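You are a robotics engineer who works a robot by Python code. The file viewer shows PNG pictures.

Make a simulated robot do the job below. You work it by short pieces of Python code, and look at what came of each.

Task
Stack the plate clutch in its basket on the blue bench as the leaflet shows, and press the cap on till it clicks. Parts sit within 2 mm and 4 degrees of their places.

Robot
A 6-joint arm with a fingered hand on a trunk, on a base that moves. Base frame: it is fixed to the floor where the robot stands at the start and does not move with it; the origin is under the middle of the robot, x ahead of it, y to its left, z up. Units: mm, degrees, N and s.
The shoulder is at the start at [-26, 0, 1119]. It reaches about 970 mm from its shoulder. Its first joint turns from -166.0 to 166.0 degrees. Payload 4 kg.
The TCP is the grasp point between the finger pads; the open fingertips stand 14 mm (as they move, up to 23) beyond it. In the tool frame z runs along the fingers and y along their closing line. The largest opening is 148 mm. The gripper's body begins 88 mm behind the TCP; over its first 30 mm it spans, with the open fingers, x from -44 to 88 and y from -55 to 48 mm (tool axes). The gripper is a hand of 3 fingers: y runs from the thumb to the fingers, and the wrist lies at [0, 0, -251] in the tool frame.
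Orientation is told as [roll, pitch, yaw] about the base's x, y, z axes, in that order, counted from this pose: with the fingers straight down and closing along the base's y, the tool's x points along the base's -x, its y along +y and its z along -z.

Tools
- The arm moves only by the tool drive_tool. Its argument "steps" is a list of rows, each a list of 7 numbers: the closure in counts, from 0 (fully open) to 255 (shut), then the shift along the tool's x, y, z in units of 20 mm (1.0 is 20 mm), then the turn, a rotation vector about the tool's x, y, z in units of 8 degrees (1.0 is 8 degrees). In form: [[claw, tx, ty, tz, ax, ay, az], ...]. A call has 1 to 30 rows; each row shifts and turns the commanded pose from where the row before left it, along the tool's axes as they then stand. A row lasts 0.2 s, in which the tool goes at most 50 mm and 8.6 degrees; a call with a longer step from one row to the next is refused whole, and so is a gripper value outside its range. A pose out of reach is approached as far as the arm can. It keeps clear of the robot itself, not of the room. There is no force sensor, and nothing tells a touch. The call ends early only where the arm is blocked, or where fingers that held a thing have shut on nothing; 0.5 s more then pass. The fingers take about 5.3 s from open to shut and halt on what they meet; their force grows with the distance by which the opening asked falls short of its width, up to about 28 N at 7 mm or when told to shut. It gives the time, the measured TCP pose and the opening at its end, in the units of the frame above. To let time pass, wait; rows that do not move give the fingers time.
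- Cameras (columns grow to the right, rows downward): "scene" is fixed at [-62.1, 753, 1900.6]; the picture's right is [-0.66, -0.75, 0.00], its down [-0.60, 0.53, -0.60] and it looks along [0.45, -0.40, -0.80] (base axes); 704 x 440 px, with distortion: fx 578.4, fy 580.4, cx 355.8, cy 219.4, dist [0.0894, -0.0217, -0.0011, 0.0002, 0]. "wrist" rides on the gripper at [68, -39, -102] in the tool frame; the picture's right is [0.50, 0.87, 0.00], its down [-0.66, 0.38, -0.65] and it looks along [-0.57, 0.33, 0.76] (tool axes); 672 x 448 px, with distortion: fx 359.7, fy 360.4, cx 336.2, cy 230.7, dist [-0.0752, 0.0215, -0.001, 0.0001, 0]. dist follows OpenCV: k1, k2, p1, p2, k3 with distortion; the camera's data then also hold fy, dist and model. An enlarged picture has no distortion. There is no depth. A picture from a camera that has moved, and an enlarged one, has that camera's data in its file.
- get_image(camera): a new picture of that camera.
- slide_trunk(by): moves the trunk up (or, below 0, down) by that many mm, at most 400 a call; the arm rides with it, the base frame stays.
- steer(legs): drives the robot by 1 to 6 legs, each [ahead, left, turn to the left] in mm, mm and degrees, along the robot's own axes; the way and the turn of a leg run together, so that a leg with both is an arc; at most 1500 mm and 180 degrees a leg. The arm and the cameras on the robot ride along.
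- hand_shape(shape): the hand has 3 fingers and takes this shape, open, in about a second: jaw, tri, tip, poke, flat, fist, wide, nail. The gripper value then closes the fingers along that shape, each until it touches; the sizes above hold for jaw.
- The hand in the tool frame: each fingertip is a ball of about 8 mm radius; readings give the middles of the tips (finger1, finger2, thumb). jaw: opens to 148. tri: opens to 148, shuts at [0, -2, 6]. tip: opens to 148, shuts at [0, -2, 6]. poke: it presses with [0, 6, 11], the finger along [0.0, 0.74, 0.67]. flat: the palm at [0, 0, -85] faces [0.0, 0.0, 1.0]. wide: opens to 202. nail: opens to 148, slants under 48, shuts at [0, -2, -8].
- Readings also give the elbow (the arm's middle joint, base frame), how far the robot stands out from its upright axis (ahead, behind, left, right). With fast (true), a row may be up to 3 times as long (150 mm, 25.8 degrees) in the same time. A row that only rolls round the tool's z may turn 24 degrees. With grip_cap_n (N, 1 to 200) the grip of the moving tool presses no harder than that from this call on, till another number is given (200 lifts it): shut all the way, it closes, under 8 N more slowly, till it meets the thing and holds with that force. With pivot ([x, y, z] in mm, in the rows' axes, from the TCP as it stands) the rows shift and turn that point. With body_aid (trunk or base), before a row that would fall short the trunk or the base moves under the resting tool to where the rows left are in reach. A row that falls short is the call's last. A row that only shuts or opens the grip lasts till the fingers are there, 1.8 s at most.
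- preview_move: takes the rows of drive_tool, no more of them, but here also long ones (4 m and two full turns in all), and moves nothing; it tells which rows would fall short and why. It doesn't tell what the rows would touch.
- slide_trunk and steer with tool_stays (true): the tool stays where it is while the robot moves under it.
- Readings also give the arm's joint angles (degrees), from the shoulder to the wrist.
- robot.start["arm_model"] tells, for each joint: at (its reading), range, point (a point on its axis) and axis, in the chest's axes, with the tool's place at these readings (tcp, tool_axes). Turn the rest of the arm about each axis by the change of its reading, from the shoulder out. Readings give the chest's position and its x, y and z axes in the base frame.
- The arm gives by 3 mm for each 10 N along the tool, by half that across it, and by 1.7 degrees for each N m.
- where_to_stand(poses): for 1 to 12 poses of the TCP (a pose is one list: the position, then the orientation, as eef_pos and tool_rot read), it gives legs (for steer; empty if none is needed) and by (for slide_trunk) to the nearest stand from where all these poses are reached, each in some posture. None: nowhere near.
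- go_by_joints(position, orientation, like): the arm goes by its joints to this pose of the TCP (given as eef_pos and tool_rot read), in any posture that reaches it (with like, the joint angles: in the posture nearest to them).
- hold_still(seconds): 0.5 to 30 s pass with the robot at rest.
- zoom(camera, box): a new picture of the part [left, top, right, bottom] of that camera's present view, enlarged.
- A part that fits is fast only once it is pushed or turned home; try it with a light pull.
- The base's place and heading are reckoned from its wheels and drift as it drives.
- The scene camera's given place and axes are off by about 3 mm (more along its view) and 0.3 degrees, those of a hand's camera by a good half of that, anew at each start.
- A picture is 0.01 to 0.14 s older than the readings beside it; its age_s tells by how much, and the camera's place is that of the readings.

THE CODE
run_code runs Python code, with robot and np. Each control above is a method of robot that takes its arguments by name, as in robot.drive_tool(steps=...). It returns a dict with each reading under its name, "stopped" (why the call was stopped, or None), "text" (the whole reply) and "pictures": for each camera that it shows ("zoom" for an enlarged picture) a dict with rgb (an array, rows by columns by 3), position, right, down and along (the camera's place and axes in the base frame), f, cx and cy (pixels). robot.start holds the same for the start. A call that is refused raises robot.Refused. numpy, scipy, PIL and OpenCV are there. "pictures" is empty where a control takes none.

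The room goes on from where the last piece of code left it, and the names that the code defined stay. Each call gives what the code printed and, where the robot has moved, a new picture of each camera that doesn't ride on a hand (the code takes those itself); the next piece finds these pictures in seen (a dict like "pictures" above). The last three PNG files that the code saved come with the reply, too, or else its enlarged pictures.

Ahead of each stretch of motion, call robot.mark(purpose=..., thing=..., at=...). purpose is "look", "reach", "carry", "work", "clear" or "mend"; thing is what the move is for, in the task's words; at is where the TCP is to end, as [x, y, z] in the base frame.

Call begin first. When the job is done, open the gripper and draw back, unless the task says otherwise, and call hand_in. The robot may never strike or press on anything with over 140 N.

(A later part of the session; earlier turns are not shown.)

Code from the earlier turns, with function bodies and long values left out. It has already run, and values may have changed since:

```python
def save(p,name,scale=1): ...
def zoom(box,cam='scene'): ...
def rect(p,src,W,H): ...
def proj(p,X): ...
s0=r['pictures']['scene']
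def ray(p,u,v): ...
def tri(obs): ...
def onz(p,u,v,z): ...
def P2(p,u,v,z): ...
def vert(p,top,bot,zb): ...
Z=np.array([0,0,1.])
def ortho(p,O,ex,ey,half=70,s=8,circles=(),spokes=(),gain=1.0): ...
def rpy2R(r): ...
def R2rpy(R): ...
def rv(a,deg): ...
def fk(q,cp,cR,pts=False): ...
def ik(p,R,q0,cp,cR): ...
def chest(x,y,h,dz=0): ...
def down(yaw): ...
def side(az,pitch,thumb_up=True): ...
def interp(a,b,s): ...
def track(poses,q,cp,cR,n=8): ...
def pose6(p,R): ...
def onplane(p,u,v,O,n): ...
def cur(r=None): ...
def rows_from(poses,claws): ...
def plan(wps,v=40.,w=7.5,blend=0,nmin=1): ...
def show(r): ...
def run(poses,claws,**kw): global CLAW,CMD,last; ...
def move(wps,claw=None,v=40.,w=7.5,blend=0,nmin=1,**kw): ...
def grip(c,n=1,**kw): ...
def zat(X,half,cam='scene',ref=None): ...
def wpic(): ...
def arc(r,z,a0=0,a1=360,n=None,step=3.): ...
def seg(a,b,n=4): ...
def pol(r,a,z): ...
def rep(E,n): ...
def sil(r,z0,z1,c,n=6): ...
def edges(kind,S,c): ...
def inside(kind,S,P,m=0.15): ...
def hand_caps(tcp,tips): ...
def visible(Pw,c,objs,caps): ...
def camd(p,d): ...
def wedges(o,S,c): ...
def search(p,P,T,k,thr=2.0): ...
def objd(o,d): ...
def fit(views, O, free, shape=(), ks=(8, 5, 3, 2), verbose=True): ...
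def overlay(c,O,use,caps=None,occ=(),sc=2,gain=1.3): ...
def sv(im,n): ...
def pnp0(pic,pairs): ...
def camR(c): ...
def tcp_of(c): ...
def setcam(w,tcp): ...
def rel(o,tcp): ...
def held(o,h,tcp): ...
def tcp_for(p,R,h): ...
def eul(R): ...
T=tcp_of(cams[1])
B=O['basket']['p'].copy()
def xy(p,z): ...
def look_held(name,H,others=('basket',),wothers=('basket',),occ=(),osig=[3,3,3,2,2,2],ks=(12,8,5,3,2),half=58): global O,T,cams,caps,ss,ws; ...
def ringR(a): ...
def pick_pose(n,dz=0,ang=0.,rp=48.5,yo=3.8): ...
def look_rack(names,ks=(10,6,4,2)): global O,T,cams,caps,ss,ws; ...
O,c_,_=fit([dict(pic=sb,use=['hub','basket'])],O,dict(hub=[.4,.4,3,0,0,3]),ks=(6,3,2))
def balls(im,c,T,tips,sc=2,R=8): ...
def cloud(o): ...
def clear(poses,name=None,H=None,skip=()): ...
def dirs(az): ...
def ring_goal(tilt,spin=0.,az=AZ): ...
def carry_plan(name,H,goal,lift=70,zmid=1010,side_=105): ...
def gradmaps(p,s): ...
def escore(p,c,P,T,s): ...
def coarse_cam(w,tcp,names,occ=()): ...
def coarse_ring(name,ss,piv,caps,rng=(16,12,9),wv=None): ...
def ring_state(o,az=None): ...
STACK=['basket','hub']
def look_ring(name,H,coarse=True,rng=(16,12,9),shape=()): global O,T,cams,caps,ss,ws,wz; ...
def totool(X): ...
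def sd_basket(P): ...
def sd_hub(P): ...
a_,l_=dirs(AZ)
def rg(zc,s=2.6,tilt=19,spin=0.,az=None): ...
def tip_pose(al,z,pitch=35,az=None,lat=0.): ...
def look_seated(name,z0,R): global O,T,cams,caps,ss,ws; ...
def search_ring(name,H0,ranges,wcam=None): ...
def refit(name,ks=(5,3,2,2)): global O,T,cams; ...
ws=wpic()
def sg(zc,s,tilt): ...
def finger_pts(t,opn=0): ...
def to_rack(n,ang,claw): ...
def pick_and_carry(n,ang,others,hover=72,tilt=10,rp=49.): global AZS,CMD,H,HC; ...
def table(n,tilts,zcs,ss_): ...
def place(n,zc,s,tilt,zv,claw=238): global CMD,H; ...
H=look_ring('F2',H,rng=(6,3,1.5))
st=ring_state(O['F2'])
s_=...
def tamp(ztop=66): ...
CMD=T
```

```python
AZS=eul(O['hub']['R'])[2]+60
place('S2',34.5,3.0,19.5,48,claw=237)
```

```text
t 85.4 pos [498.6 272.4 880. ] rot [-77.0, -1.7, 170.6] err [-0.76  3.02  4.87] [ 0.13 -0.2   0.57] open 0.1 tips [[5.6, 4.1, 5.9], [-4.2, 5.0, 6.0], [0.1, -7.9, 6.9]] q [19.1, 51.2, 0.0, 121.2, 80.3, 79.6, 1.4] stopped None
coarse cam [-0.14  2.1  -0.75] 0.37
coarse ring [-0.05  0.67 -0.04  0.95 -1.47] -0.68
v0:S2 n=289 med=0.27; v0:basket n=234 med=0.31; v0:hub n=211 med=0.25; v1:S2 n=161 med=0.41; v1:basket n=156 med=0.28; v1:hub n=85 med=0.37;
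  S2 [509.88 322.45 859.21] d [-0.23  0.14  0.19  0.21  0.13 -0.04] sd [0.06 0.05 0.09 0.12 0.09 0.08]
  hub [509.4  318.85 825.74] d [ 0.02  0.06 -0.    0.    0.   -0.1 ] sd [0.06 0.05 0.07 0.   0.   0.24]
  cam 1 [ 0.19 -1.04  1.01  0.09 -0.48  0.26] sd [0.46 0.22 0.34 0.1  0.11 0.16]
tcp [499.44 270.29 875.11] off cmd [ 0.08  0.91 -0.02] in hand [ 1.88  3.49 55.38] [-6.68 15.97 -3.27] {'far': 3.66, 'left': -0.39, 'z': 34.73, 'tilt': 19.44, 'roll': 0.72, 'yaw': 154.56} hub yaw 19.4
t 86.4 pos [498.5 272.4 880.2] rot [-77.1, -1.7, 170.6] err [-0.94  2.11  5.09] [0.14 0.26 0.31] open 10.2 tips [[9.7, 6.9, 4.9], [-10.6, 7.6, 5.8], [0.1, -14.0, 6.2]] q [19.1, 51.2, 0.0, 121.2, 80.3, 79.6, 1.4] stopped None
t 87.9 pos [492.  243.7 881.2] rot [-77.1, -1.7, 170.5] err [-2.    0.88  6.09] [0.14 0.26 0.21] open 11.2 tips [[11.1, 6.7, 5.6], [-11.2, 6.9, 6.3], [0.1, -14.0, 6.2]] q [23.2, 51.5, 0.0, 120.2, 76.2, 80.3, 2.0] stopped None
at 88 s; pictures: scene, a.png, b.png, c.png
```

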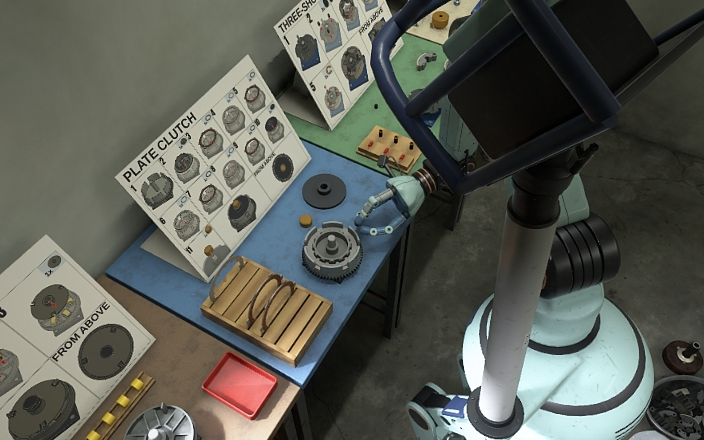

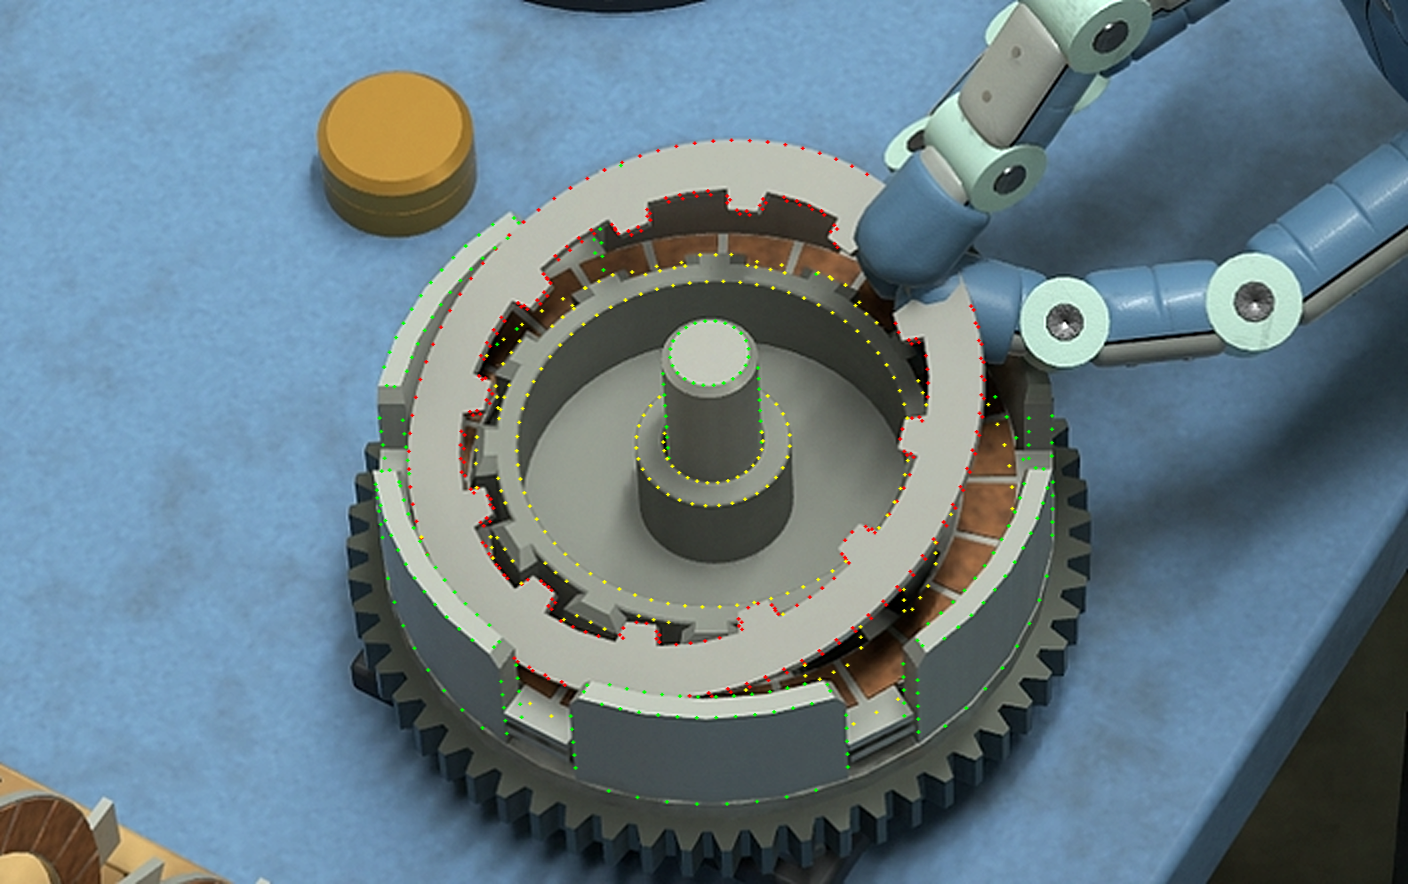

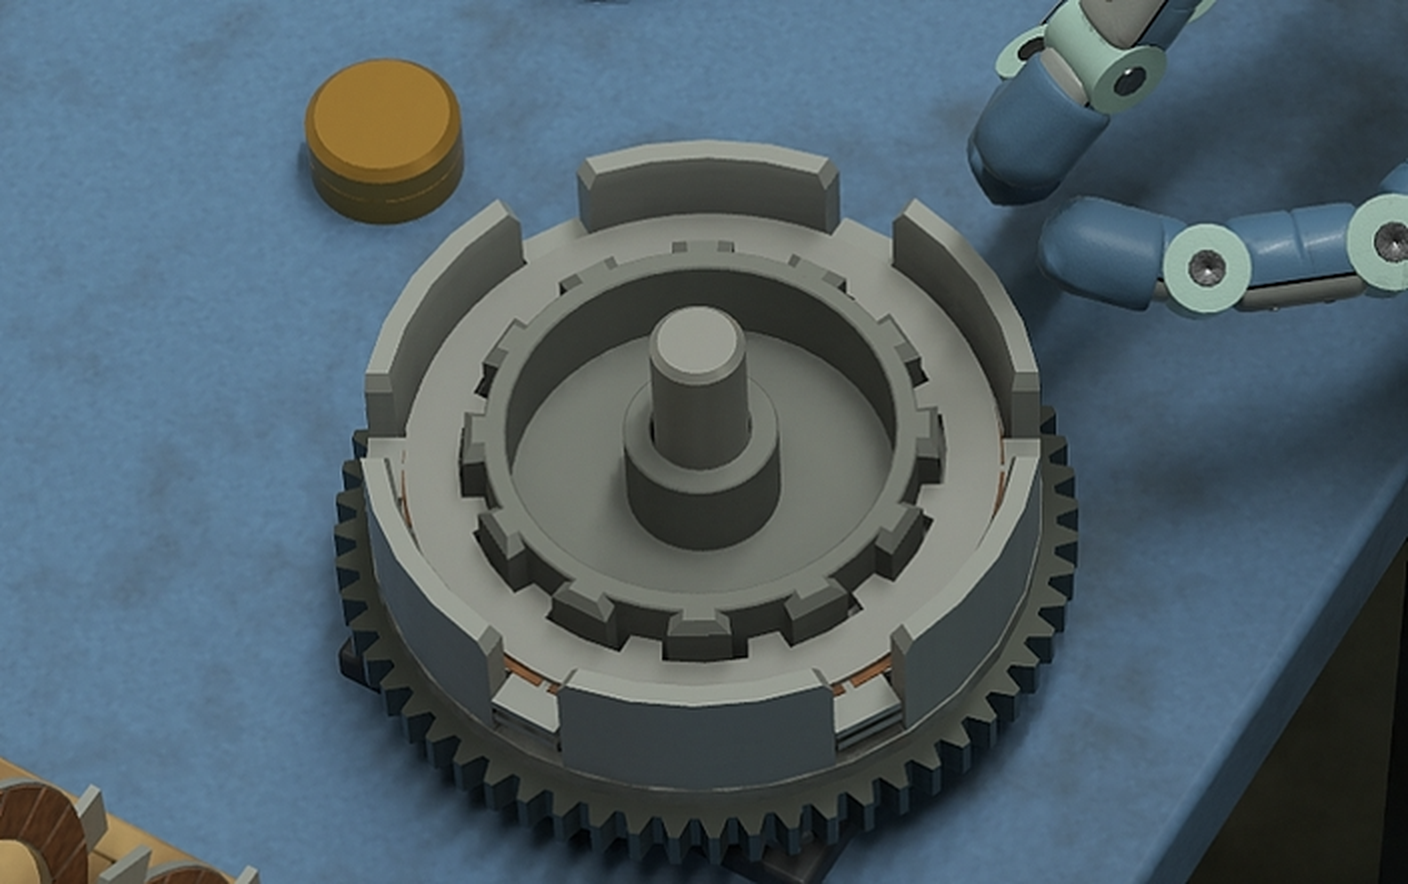

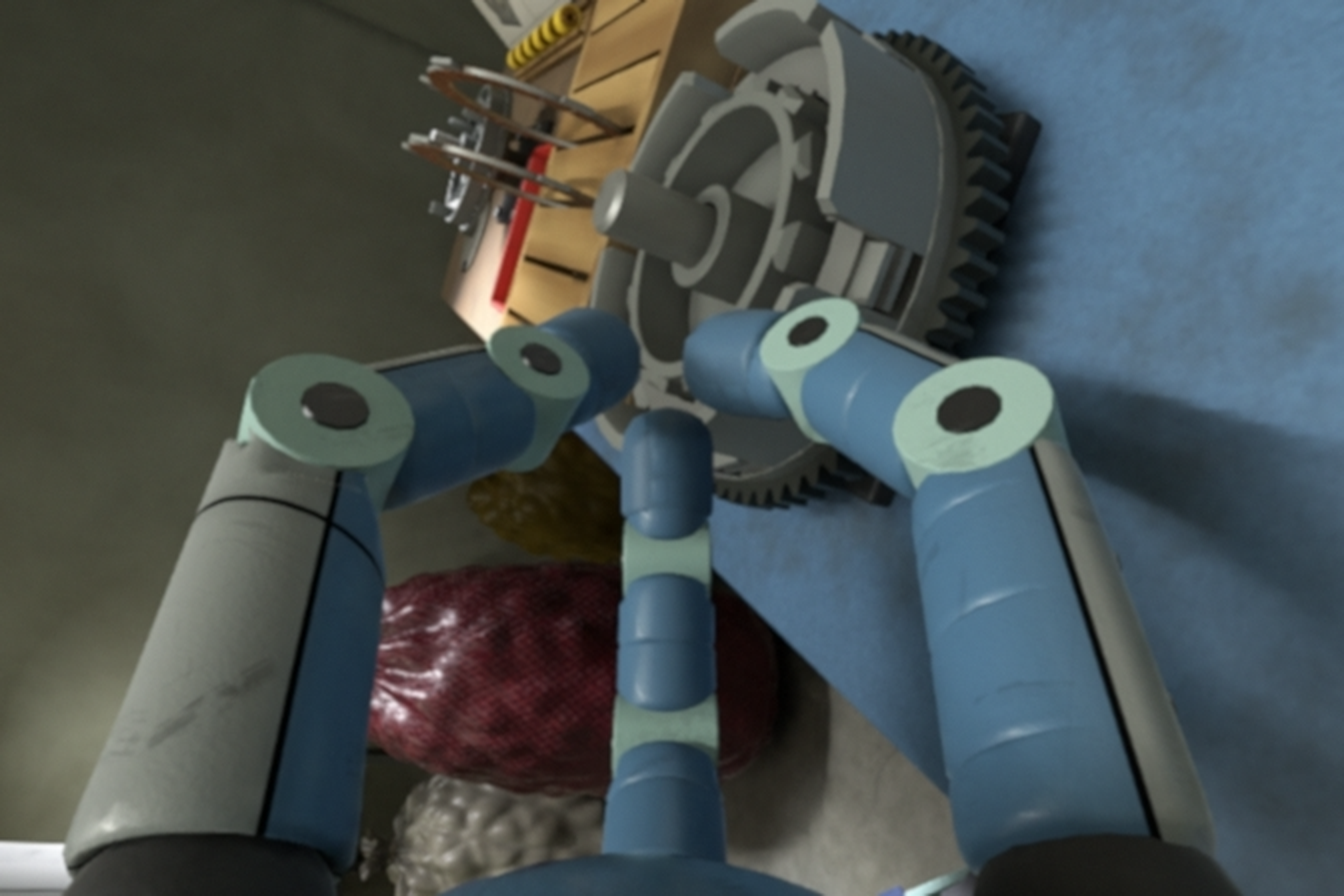

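```python
look_seated('S2',13.3,ring_goal(0,-15,AZS)); STACK.append('S2'); CMD=T
st=ring_state(O['S2']); assert st['z']<14.6 and abs(st['tilt'])<1 and abs(st['roll'])<1
def along_ray(n,zt):
    o=O[n]; d=o['p']-s0['position']; O[n]=dict(o,p=s0['position']+d*(zt-s0['position'][2])/d[2])
along_ray('F3',859.3); along_ray('F4',859.3)
CMD=(CMD[0]+np.array([-.3,2.5,1.2]),CMD[1])
to_rack('F3',0,220)
look_rack(['F3','F4','S3'])
assert np.linalg.norm(T[0]-CMD[0])<6
pick_and_carry('F3',0,['F4','S3'],hover=68,tilt=13,rp=50.3)
table('F3',(16,18,20),(33,35,37),(1,2,3))
```

```text
coarse cam [ 0.14 -2.1   0.74] 0.47
v0:S2 n=173 med=0.23; v0:basket n=299 med=0.28; v0:hub n=235 med=0.20; v1:S2 n=35 med=0.54; v1:basket n=161 med=0.27; v1:hub n=136 med=0.40;
  S2 [509.96 318.26 837.53] d [ 1.17 -0.67 -0.25 -0.17 -0.47  1.08] sd [0.1  0.08 0.16 0.16 0.14 0.12]
  hub [509.34 318.82 825.84] d [-0.07 -0.03  0.11  0.    0.    0.09] sd [0.06 0.05 0.08 0.   0.   0.15]
  cam 1 [-0.15  0.72 -0.32 -0.    0.28 -0.23] sd [0.5  0.28 0.46 0.12 0.14 0.15]
off cmd [ 0.12 -1.17  0.68] {'far': -0.43, 'left': -1.28, 'z': 13.05, 'tilt': 0.07, 'roll': 0.5, 'yaw': 155.58} hub yaw 19.48
18 999/10basket 999/19basket 999/34basket 999/47basket 999/49basket 999/49basket 999/52basket 999/57basket 999/63basket 999/72basket 999/62F3 999/49F3 999/39F3 999/33F3 999/28F3 999/25F3 999/19F3 999/13F3
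t 92.7 pos [461.4 498.8 945.9] rot [-0.4, 0.6, -70.8] err [-3.86 -1.45  2.1 ] [0.44 0.57 0.45] open 19.5 tips [[15.7, 9.2, 5.6], [-16.1, 9.0, 6.1], [0.4, -18.0, 6.2]] q [-44.2, 25.4, 0.0, 104.9, -7.0, 44.4, 29.9] stopped None
v0:F3 n=102 med=0.31; v0:F4 n=67 med=0.38; v0:S3 n=21 med=0.14; v0:rack n=74 med=0.22; v1:F3 n=101 med=0.27; v1:F4 n=122 med=0.55; v1:S3 n=78 med=0.24; v1:rack n=83 med=0.19;
  F3 [460.8  499.61 860.08] d [-0.86  0.59  0.78  0.35  0.75  0.11] sd [0.35 0.17 0.78 0.21 0.18 0.13]
  F4 [491.27 509.85 860.16] d [-0.83  0.33  0.86 -0.03  0.43 -0.08] sd [0.35 0.17 0.78 0.31 0.31 0.13]
  S3 [582.44 540.94 858.22] d [-0.09 -0.15 -0.47 -0.3   0.39  0.06] sd [0.43 0.2  0.67 0.3  0.38 0.28]
  rack [490.54 509.86 836.83] d [-0.79 -0.48 -0.41  0.    0.    0.  ] sd [0.22 0.14 0.49 0.   0.   0.  ]
  cam 1 [-0.42 -1.27  1.93  0.49  0.58  0.1 ] sd [0.49 0.62 0.58 0.17 0.12 0.07]
tcp [463.88 499.97 944.69] [ -0.39   0.66 -71.15] ring in tool [-0.31 -2.44 84.63]
t 93.8 pos [460.9 500.8 918.1] rot [0.0, -0.2, -70.9] err [-2.93  0.16  1.72] [-0.19 -0.06  0.35] open 19.5 tips [[15.7, 9.2, 5.6], [-16.1, 9.0, 6.1], [0.4, -18.0, 6.2]] q [-44.3, 28.4, 0.0, 105.5, -8.8, 40.8, 31.7] stopped None
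t 95.3 pos [460.8 500.8 918.3] rot [0.0, -0.2, -70.9] err [-3.03  0.16  1.92] [-0.19 -0.06  0.35] open 2.1 tips [[4.6, 3.9, 4.5], [-6.0, 4.1, 5.9], [0.5, -10.3, 5.3]] q [-44.3, 28.4, 0.0, 105.6, -8.8, 40.8, 31.6] stopped None
v0:F3 n=59 med=0.41; v0:F4 n=47 med=0.41; v0:S3 n=20 med=0.10; v0:rack n=75 med=0.20; v1:F3 n=118 med=0.30; v1:F4 n=88 med=0.37; v1:S3 n=84 med=0.31; v1:rack n=76 med=0.23;
  F3 [461.28 499.03 861.07] d [ 0.48 -0.59  0.99 -0.55  0.27 -0.18] sd [0.32 0.16 0.62 0.26 0.23 0.17]
  F4 [491.61 509.97 860.07] d [ 0.34  0.12 -0.09  0.24  0.15  0.3 ] sd [0.47 0.18 0.74 0.28 0.32 0.29]
  S3 [582.36 541.07 858.27] d [-0.08  0.13  0.05  0.18  0.06 -0.04] sd [0.52 0.21 0.76 0.31 0.43 0.41]
  rack [490.47 509.95 837.19] d [-0.07  0.09  0.36  0.    0.    0.  ] sd [0.21 0.14 0.47 0.   0.   0.  ]
  cam 1 [ 0.58 -0.34  0.07  0.02  0.1   0.09] sd [0.42 0.48 0.52 0.16 0.11 0.08]
tcp [464.32 500.43 916.33] [ -0.09   0.05 -71.16] ring in tool [-0.39 -3.25 55.27]
21 0rack/8F4 1rack/18F4 16rack/38F4 28F4/57F4 27F4/68F4 28F4/80F4 29F4/96F4 31F4/107F4 33F4/104basket 35F4/95basket 38F4/86basket 42F4/79basket 48F4/73basket 50basket/70basket 50basket/66basket 50basket/63basket 50basket/61basket 45basket/54basket 37basket/39basket 29basket/28basket 25basket/21basket
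t 100.0 pos [497.4 271.7 906.6] rot [-75.8, 0.9, 168.9] err [-2.4  -0.6   4.31] [-0.75 -0.51  0.21] open 1.9 tips [[4.6, 3.9, 4.5], [-6.0, 4.1, 5.9], [0.5, -10.3, 5.3]] q [19.4, 45.9, 0.0, 125.3, 82.0, 78.7, 0.1] stopped None
coarse cam [ 0.12 -1.18 -1.9 ] 0.39
coarse ring [ 5.45  0.41 -0.06  1.86 -2.58] -0.71
v0:F3 n=311 med=0.32; v0:basket n=270 med=0.28; v0:hub n=203 med=0.29; v1:F3 n=208 med=0.45; v1:basket n=132 med=0.33; v1:hub n=92 med=0.34; v1:cap n=25 med=0.11;
  F3 [509.82 320.94 888.53] d [-0.6   0.4   1.    0.04  0.34 -0.14] sd [0.07 0.06 0.1  0.1  0.08 0.05]
  hub [509.4  318.73 825.85] d [ 0.06 -0.09  0.    0.    0.    0.06] sd [0.06 0.06 0.08 0.   0.   0.17]
  cam 1 [-1.82 -0.87  3.37 -0.64 -0.61 -0.3 ] sd [0.3  0.21 0.31 0.09 0.06 0.09]
tcp [499.3  269.81 902.09] off cmd [-0.5  -2.49 -0.19] in hand [-0.23  0.46 53.93] [-4.41 -0.52  0.95] {'far': 2.17, 'left': -0.62, 'z': 64.05, 'tilt': 18.48, 'roll': 0.05, 'yaw': 168.69} hub yaw 19.55
tips in ring [[-4.42 49.07 -7.16]
 [ 6.16 47.55 -7.4 ]
 [-0.13 49.32  7.  ]]
16 33 ['s1: 0.0/0.5', 's2: 0.5/1.2', 's3: 0.0/1.9'] low 16.5 tcp z 44.3 fing -3.2 -4.3
16 35 ['s1: 0.0/0.6', 's2: 0.5/1.2', 's3: 0.0/2.2'] low 18.5 tcp z 46.3 fing -1.2 -2.4
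16 37 ['s1: 0.0/1.4', 's2: 0.5/2.0', 's3: 0.0/2.7'] low 20.5 tcp z 48.3 fing 0.7 -0.4
18 33 ['s1: -0.2/0.1', 's2: 0.3/0.7', 's3: 0.3/1.7'] low 14.7 tcp z 46.1 fing -1.0 -2.2
18 35 ['s1: -0.2/0.1', 's2: 0.3/0.7', 's3: 0.3/1.7'] low 16.7 tcp z 48.1 fing 0.9 -0.2
18 37 ['s1: -0.2/0.1', 's2: 0.3/0.7', 's3: 0.3/1.7'] low 18.7 tcp z 50.1 fing 2.8 1.7
20 33 ['s1: -0.5/-0.5', 's2: -0.0/0.5', 's3: 0.5/1.2'] low 12.9 tcp z 47.9 fing 1.1 -0.1
20 35 ['s1: -0.5/-0.5', 's2: -0.0/0.5', 's3: 0.5/1.2'] low 14.9 tcp z 49.9 fing 3.0 1.9
20 37 ['s1: -0.5/-0.5', 's2: -0.0/0.5', 's3: 0.5/1.2'] low 16.9 tcp z 51.9 fing 5.0 3.9
at 100 s; pictures: scene, c.png, a.png, b.png
```

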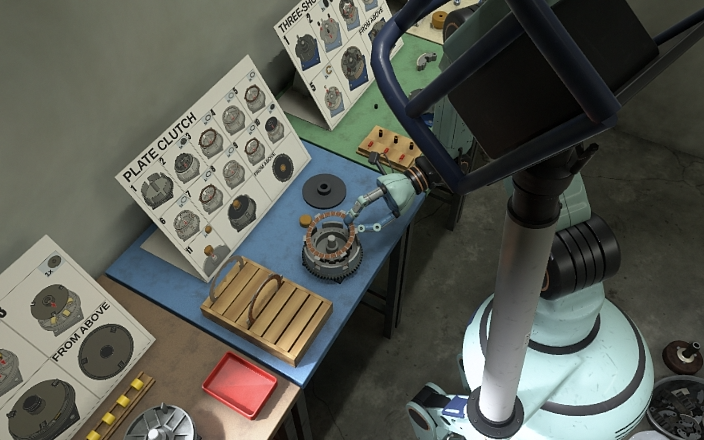

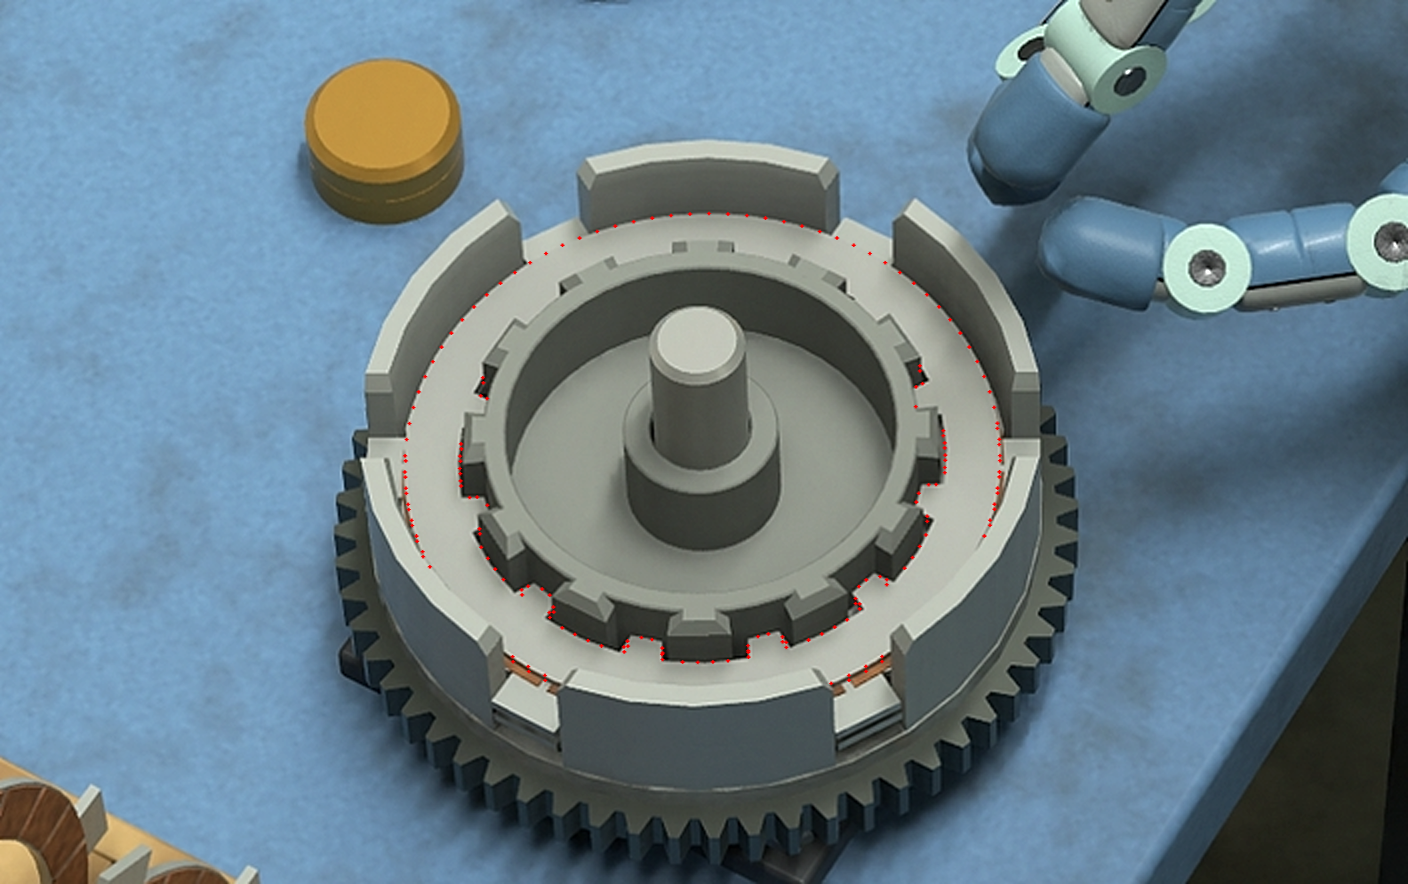

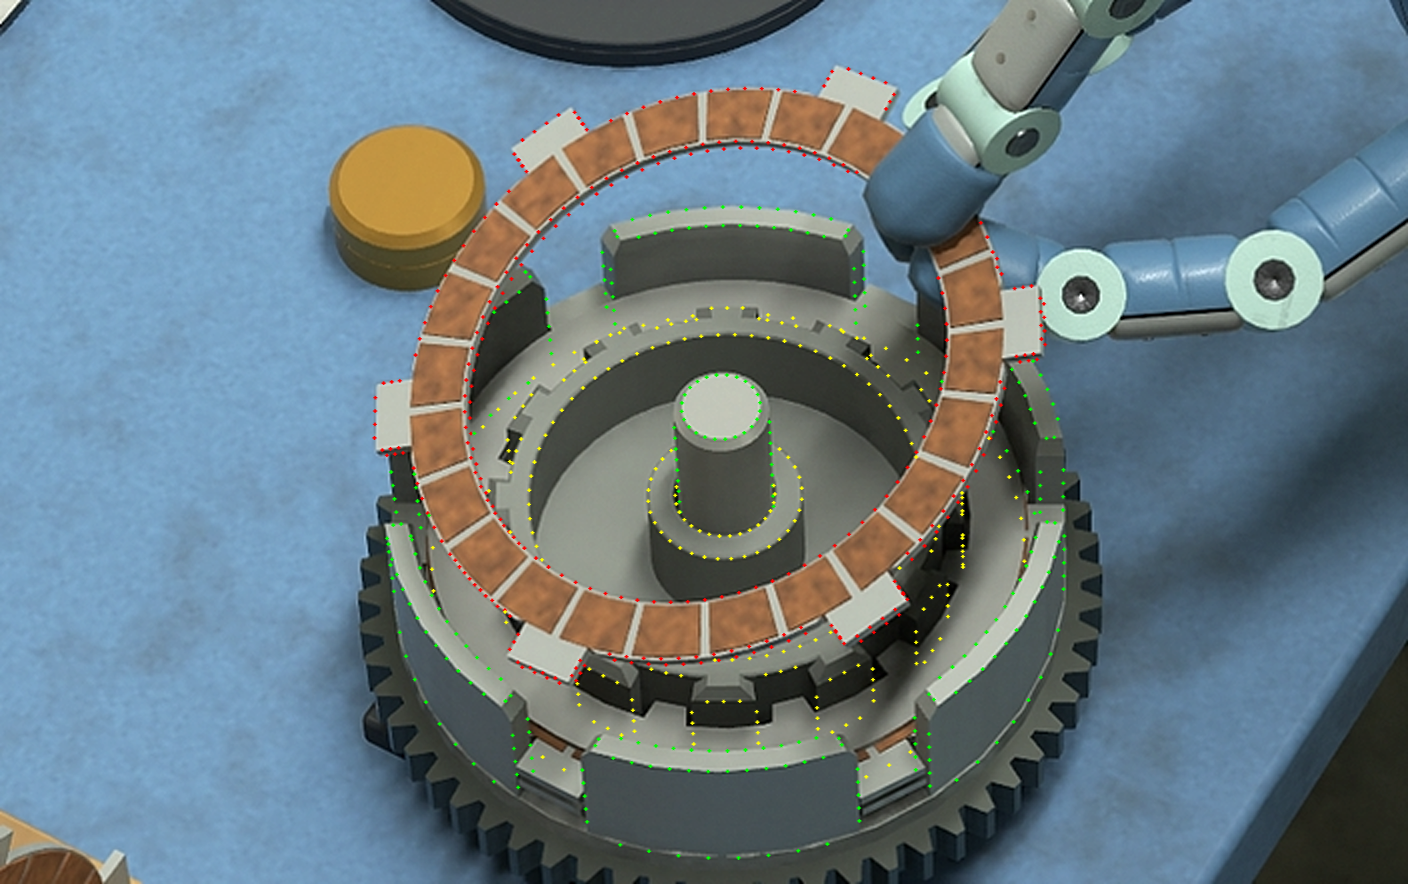

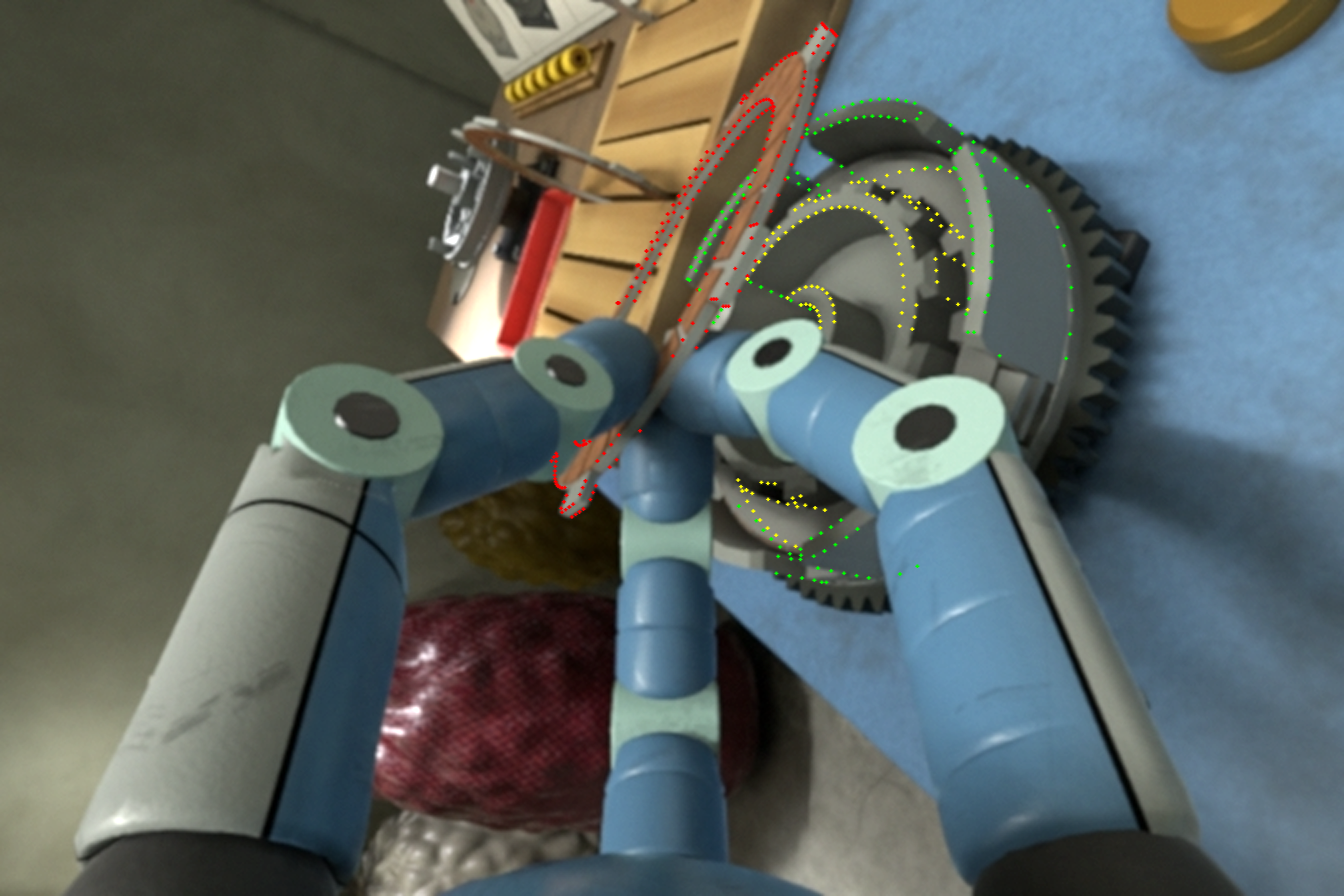

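```python
place('F3',35.7,2.1,18.3,49,claw=238)
```

```text
t 101.4 pos [497.3 272.1 879.4] rot [-76.2, 0.4, 169.0] err [-1.47  2.3   5.82] [0.19 0.48 0.53] open 1.9 tips [[4.6, 3.9, 4.5], [-6.0, 4.1, 5.9], [0.5, -10.3, 5.3]] q [19.2, 50.7, 0.0, 122.9, 82.5, 78.6, -1.9] stopped None
coarse cam [0. 0. 0.] 0.33
coarse ring [ 0.28 -0.09  0.   -0.56 -0.61] -0.64
v0:F3 n=281 med=0.27; v0:basket n=230 med=0.32; v0:hub n=202 med=0.25; v1:F3 n=171 med=0.39; v1:basket n=146 med=0.29; v1:hub n=71 med=0.34;
  F3 [509.69 321.18 860.53] d [-0.23  0.17  0.21  0.17  0.39 -0.08] sd [0.06 0.05 0.09 0.11 0.08 0.06]
  hub [509.39 318.72 825.84] d [-0.01 -0.01 -0.01  0.    0.   -0.1 ] sd [0.06 0.05 0.07 0.   0.   0.25]
  cam 1 [ 1.19  0.22 -0.04  0.07  0.42  0.07] sd [0.38 0.2  0.37 0.1  0.1  0.13]
tcp [499.38 270.03 874.02] off cmd [0.6  0.23 0.44] in hand [-0.17  0.55 53.9 ] [-4.59 -0.36  1.07] {'far': 2.38, 'left': -0.44, 'z': 36.04, 'tilt': 18.49, 'roll': -0.51, 'yaw': 168.77} hub yaw 19.45
t 102.3 pos [497.3 272.1 879.5] rot [-76.2, 0.4, 169.0] err [-2.08  2.07  5.48] [0.13 0.06 0.46] open 8.1 tips [[8.0, 6.4, 5.6], [-9.9, 5.9, 5.2], [-0.3, -13.1, 6.0]] q [19.2, 50.7, 0.0, 122.9, 82.5, 78.6, -1.9] stopped None
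t 103.8 pos [491.8 244.  877.7] rot [-76.2, 0.4, 169.0] err [-2.13  1.44  3.68] [0.13 0.06 0.46] open 9.4 tips [[10.7, 5.9, 5.4], [-11.6, 5.6, 5.1], [-0.3, -13.1, 6.0]] q [23.3, 51.1, 0.0, 122.0, 78.4, 79.2, -1.5] stopped None
at 104 s; pictures: scene, a.png, b.png, c.png
```

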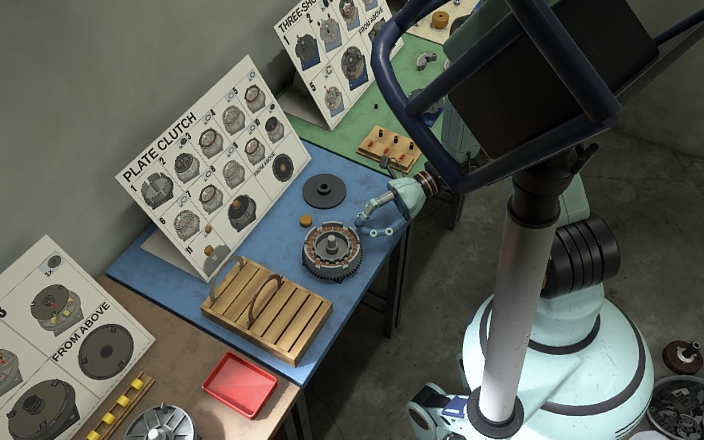

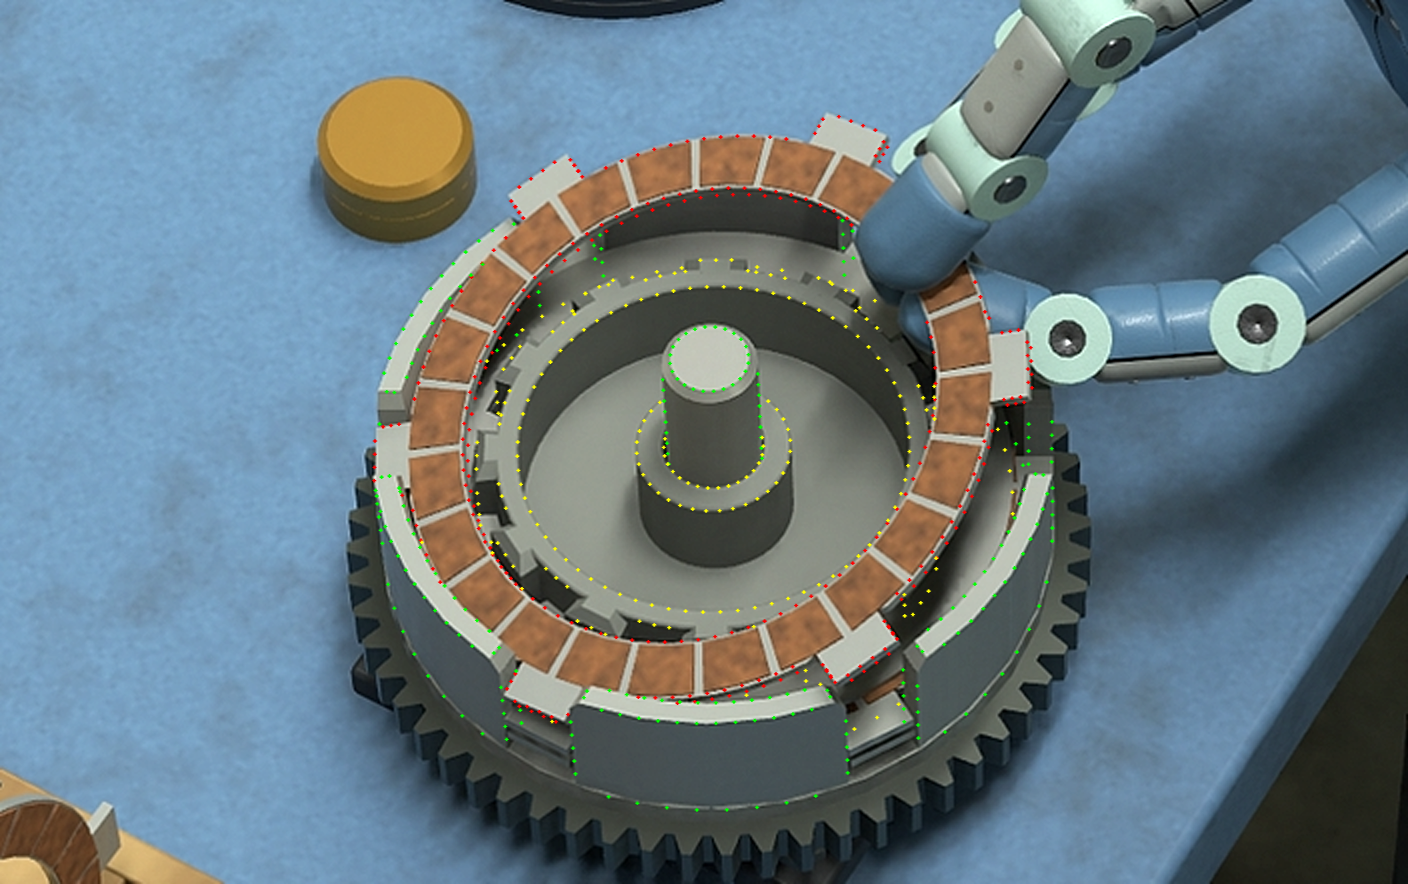

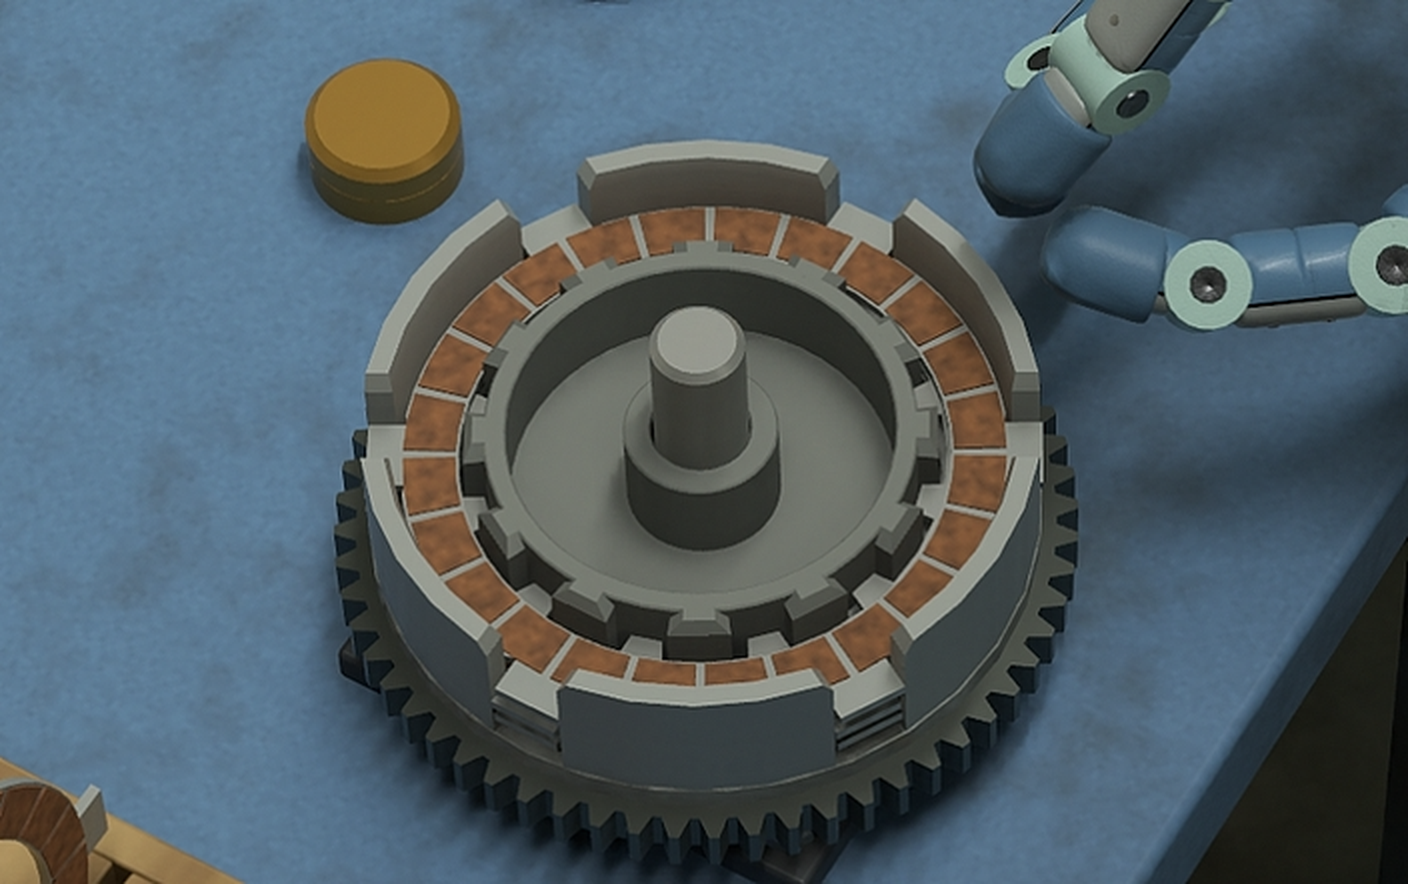

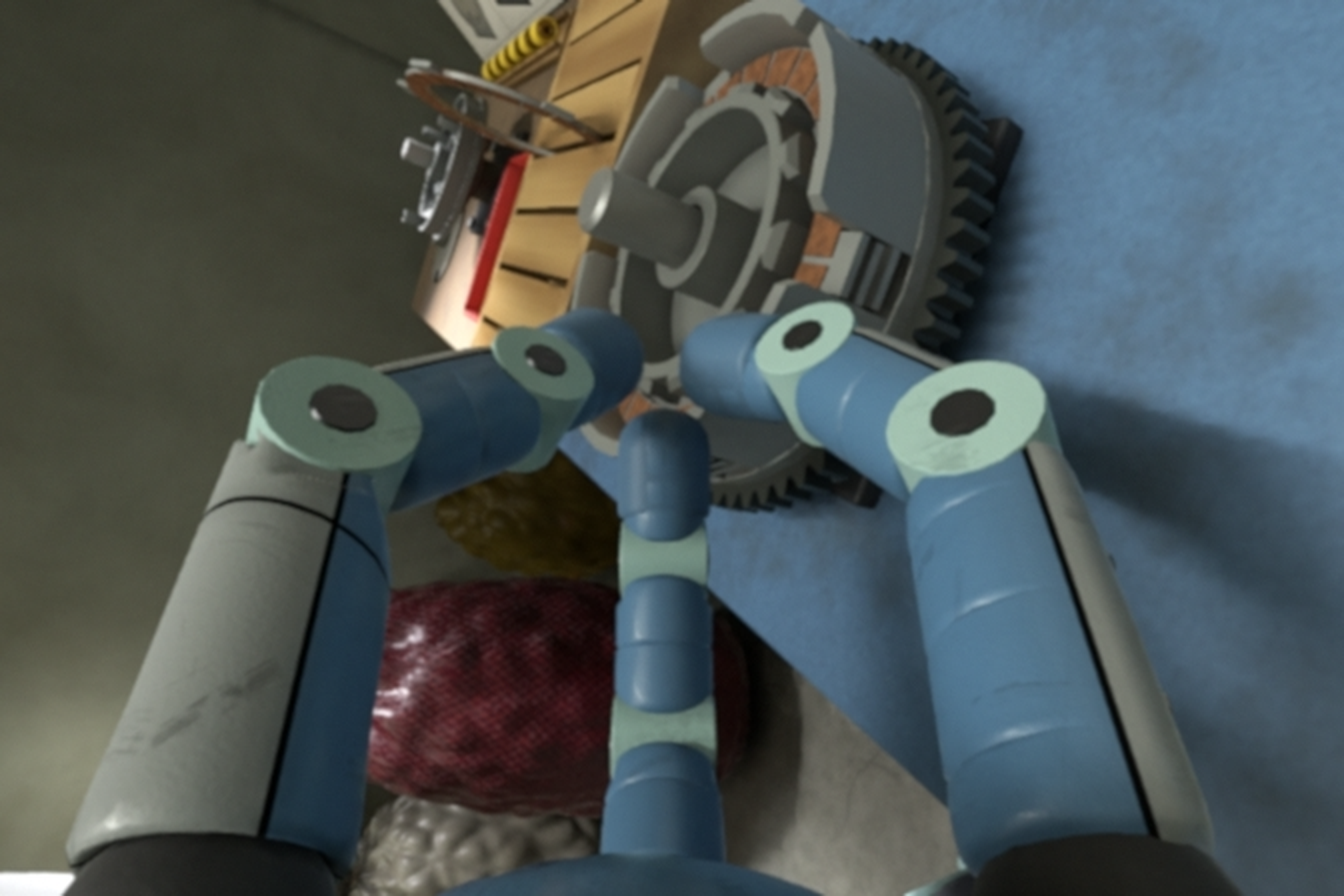

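```python
look_seated('F3',15.5,ring_goal(0)); STACK.append('F3'); CMD=T
st=ring_state(O['F3']); assert st['z']<16.8 and abs(st['tilt'])<1 and abs(st['roll'])<1
CMD=(CMD[0]+np.array([-.5,2.5,1.2]),CMD[1])
to_rack('S3',-7.4,220)
look_rack(['S3','F4'])
assert np.linalg.norm(T[0]-CMD[0])<6
pick_and_carry('S3',-7.4,['F4'],hover=72,tilt=11,rp=50.)
table('S3',(16,18,20),(34,36,38),(2,3,4))
```

```text
coarse cam [-0.73 -2.67  0.58] 0.43
v0:F3 n=195 med=0.31; v0:basket n=288 med=0.27; v0:hub n=234 med=0.20; v1:F3 n=72 med=0.31; v1:basket n=150 med=0.30; v1:hub n=132 med=0.40;
  F3 [508.65 318.72 839.95] d [-0.14 -0.21 -0.04  0.02 -0.09  0.13] sd [0.08 0.06 0.12 0.12 0.13 0.1 ]
  hub [509.32 318.82 825.85] d [-0.07  0.1   0.01  0.    0.   -0.07] sd [0.06 0.05 0.08 0.   0.   0.17]
  cam 1 [-0.35  2.14 -1.25  0.01 -0.03 -0.08] sd [0.47 0.27 0.46 0.12 0.14 0.13]
off cmd [-0.92 -0.46 -0.67] {'far': -0.23, 'left': 0.1, 'z': 15.46, 'tilt': -0.03, 'roll': 0.08, 'yaw': 168.92} hub yaw 19.38
19 999/9basket 999/18basket 999/33basket 999/46basket 999/47basket 999/44basket 999/46basket 999/51basket 999/60basket 999/75basket 999/67F4 999/59F4 999/56F4 999/47S3 999/38S3 999/33S3 999/28S3 999/20S3 999/14S3
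t 108.1 pos [577.1 553.8 947. ] rot [0.0, -7.5, -70.5] err [-5.33  1.21  4.94] [-0.1  -0.01  0.75] open 19.2 tips [[15.3, 8.5, 6.5], [-16.7, 8.5, 5.9], [0.4, -17.6, 5.5]] q [-43.2, 43.5, 0.0, 70.7, -13.8, 63.6, 30.2] stopped None
v0:S3 n=147 med=0.19; v0:F4 n=157 med=0.36; v0:rack n=42 med=0.11; v1:S3 n=96 med=0.23; v1:F4 n=124 med=0.33; v1:rack n=46 med=0.24;
  S3 [582.   541.2  859.26] d [-0.36  0.13  1.   -0.19 -0.51 -0.15] sd [0.43 0.15 0.69 0.18 0.14 0.09]
  F4 [490.97 509.89 861.26] d [-0.64 -0.08  1.19 -0.26 -0.55 -0.24] sd [0.48 0.24 0.83 0.13 0.14 0.1 ]
  rack [490.88 510.36 837.56] d [0.41 0.42 0.37 0.   0.   0.  ] sd [0.33 0.15 0.52 0.   0.   0.  ]
  cam 1 [-3.11  0.31  1.61 -0.02 -0.3   0.52] sd [0.61 0.6  1.13 0.22 0.14 0.1 ]
tcp [580.4  553.43 944.03] [  0.3   -7.52 -70.77] ring in tool [-0.88 -2.96 85.6 ]
t 109.3 pos [580.4 550.1 917.3] rot [-0.1, -7.1, -71.1] err [-2.29  1.05  2.5 ] [0.25 0.21 0.14] open 19.2 tips [[15.3, 8.5, 6.5], [-16.7, 8.5, 5.9], [0.4, -17.6, 5.5]] q [-42.3, 45.7, 0.0, 71.3, -13.5, 60.8, 30.3] stopped None
t 111.0 pos [580.1 549.9 916.9] rot [-0.1, -7.1, -71.1] err [-2.59  0.85  2.1 ] [0.25 0.21 0.14] open 0.0 tips [[6.2, 5.1, 5.3], [-5.6, 5.3, 6.2], [1.0, -8.3, 5.6]] q [-42.3, 45.7, 0.0, 71.4, -13.5, 60.7, 30.4] stopped None
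v0:S3 n=159 med=0.18; v0:F4 n=159 med=0.41; v0:rack n=42 med=0.08; v1:S3 n=95 med=0.21; v1:F4 n=129 med=0.42; v1:rack n=29 med=0.26;
  S3 [582.6  541.47 860.08] d [ 0.61  0.27  0.82 -0.5   1.34  0.03] sd [0.4  0.15 0.65 0.19 0.15 0.08]
  F4 [490.41 510.17 862.23] d [-0.56  0.29  0.97  0.06  0.01  0.05] sd [0.4  0.21 0.69 0.13 0.13 0.09]
  rack [490.81 510.38 837.69] d [-0.07  0.02  0.13  0.    0.    0.  ] sd [0.33 0.15 0.52 0.   0.   0.  ]
  cam 1 [ 0.68  0.08  1.43  0.45  0.09 -0.09] sd [0.56 0.42 0.82 0.18 0.13 0.09]
tcp [583.14 549.77 915.63] [  0.08  -6.95 -71.34] ring in tool [-0.91 -3.24 56.07]
21 0rack/49F4 1rack/61F4 18rack/79F4 42rack/97F4 55rack/110F4 65rack/122F4 74rack/136F4 75F4/139F4 63F4/134F4 55F4/132F4 50F4/117basket 49F4/100basket 50F4/86basket 53F4/75basket 55basket/68basket 55basket/65basket 56basket/63basket 52basket/56basket 43basket/39basket 36basket/27basket 32basket/22basket
t 115.6 pos [499.6 269.2 908.5] rot [-77.1, -0.4, 168.8] err [-0.57 -2.04  3.11] [-0.41  0.36  0.13] open 0.0 tips [[5.1, 5.4, 4.9], [-5.7, 4.6, 5.0], [1.0, -8.3, 5.6]] q [19.6, 46.6, 0.0, 124.5, 81.6, 80.0, 1.3] stopped None
coarse cam [ 1.02 -1.7  -3.61] 0.39
coarse ring [10.47  1.87  0.88  0.75 -1.72] -0.71
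v0:S3 n=309 med=0.25; v0:basket n=288 med=0.34; v0:hub n=221 med=0.27; v1:S3 n=187 med=0.40; v1:basket n=148 med=0.26; v1:hub n=101 med=0.39; v1:cap n=25 med=0.27;
  S3 [509.78 320.32 885.76] d [-0.55  0.32  0.85 -0.08  0.05 -0.07] sd [0.06 0.06 0.1  0.11 0.08 0.08]
  hub [509.31 318.81 825.8 ] d [-0.01 -0.01 -0.05  0.    0.    0.05] sd [0.06 0.05 0.07 0.   0.   0.16]
  cam 1 [-0.8  -0.95  3.   -0.53  0.01 -0.33] sd [0.41 0.24 0.33 0.1  0.08 0.12]
tcp [500.98 268.32 903.82] off cmd [ 0.81 -2.92 -1.56] in hand [-1.88  5.8  55.41] [-8.96 13.07 -1.42] {'far': 1.56, 'left': -0.7, 'z': 61.28, 'tilt': 21.7, 'roll': -0.66, 'yaw': 155.12} hub yaw 19.43
tips in ring [[-18.21  47.08  -7.25]
 [ -7.69  49.56  -6.53]
 [-14.43  49.39   6.37]]
16 34 ['s2: 2.0/1.2', 's3: 1.4/1.9', 's4: 0.7/1.9'] low 18.3 tcp z 46.8 fing -2.1 -3.1
16 36 ['s2: 2.0/1.2', 's3: 1.4/2.2', 's4: 0.7/2.5'] low 20.3 tcp z 48.8 fing -0.2 -1.2
16 38 ['s2: 2.1/2.5', 's3: 1.4/2.5', 's4: 0.7/3.2'] low 22.3 tcp z 50.8 fing 1.7 0.7
18 34 ['s2: 2.1/0.7', 's3: 1.6/1.7', 's4: 1.0/1.7'] low 16.5 tcp z 48.6 fing -0.0 -0.9
18 36 ['s2: 2.1/0.7', 's3: 1.6/1.7', 's4: 1.0/1.9'] low 18.5 tcp z 50.6 fing 1.9 0.9
18 38 ['s2: 2.2/1.2', 's3: 1.6/1.8', 's4: 1.0/2.8'] low 20.5 tcp z 52.6 fing 3.8 2.8
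20 34 ['s2: 2.2/0.2', 's3: 1.8/1.2', 's4: 1.2/1.1'] low 14.7 tcp z 50.5 fing 2.1 1.1
20 36 ['s2: 2.2/0.2', 's3: 1.8/1.2', 's4: 1.2/1.9'] low 16.7 tcp z 52.5 fing 4.1 3.0
20 38 ['s2: 2.3/0.3', 's3: 1.8/1.2', 's4: 1.2/1.9'] low 18.7 tcp z 54.5 fing 6.0 5.0
at 116 s; pictures: scene, c.png, a.png, b.png
```

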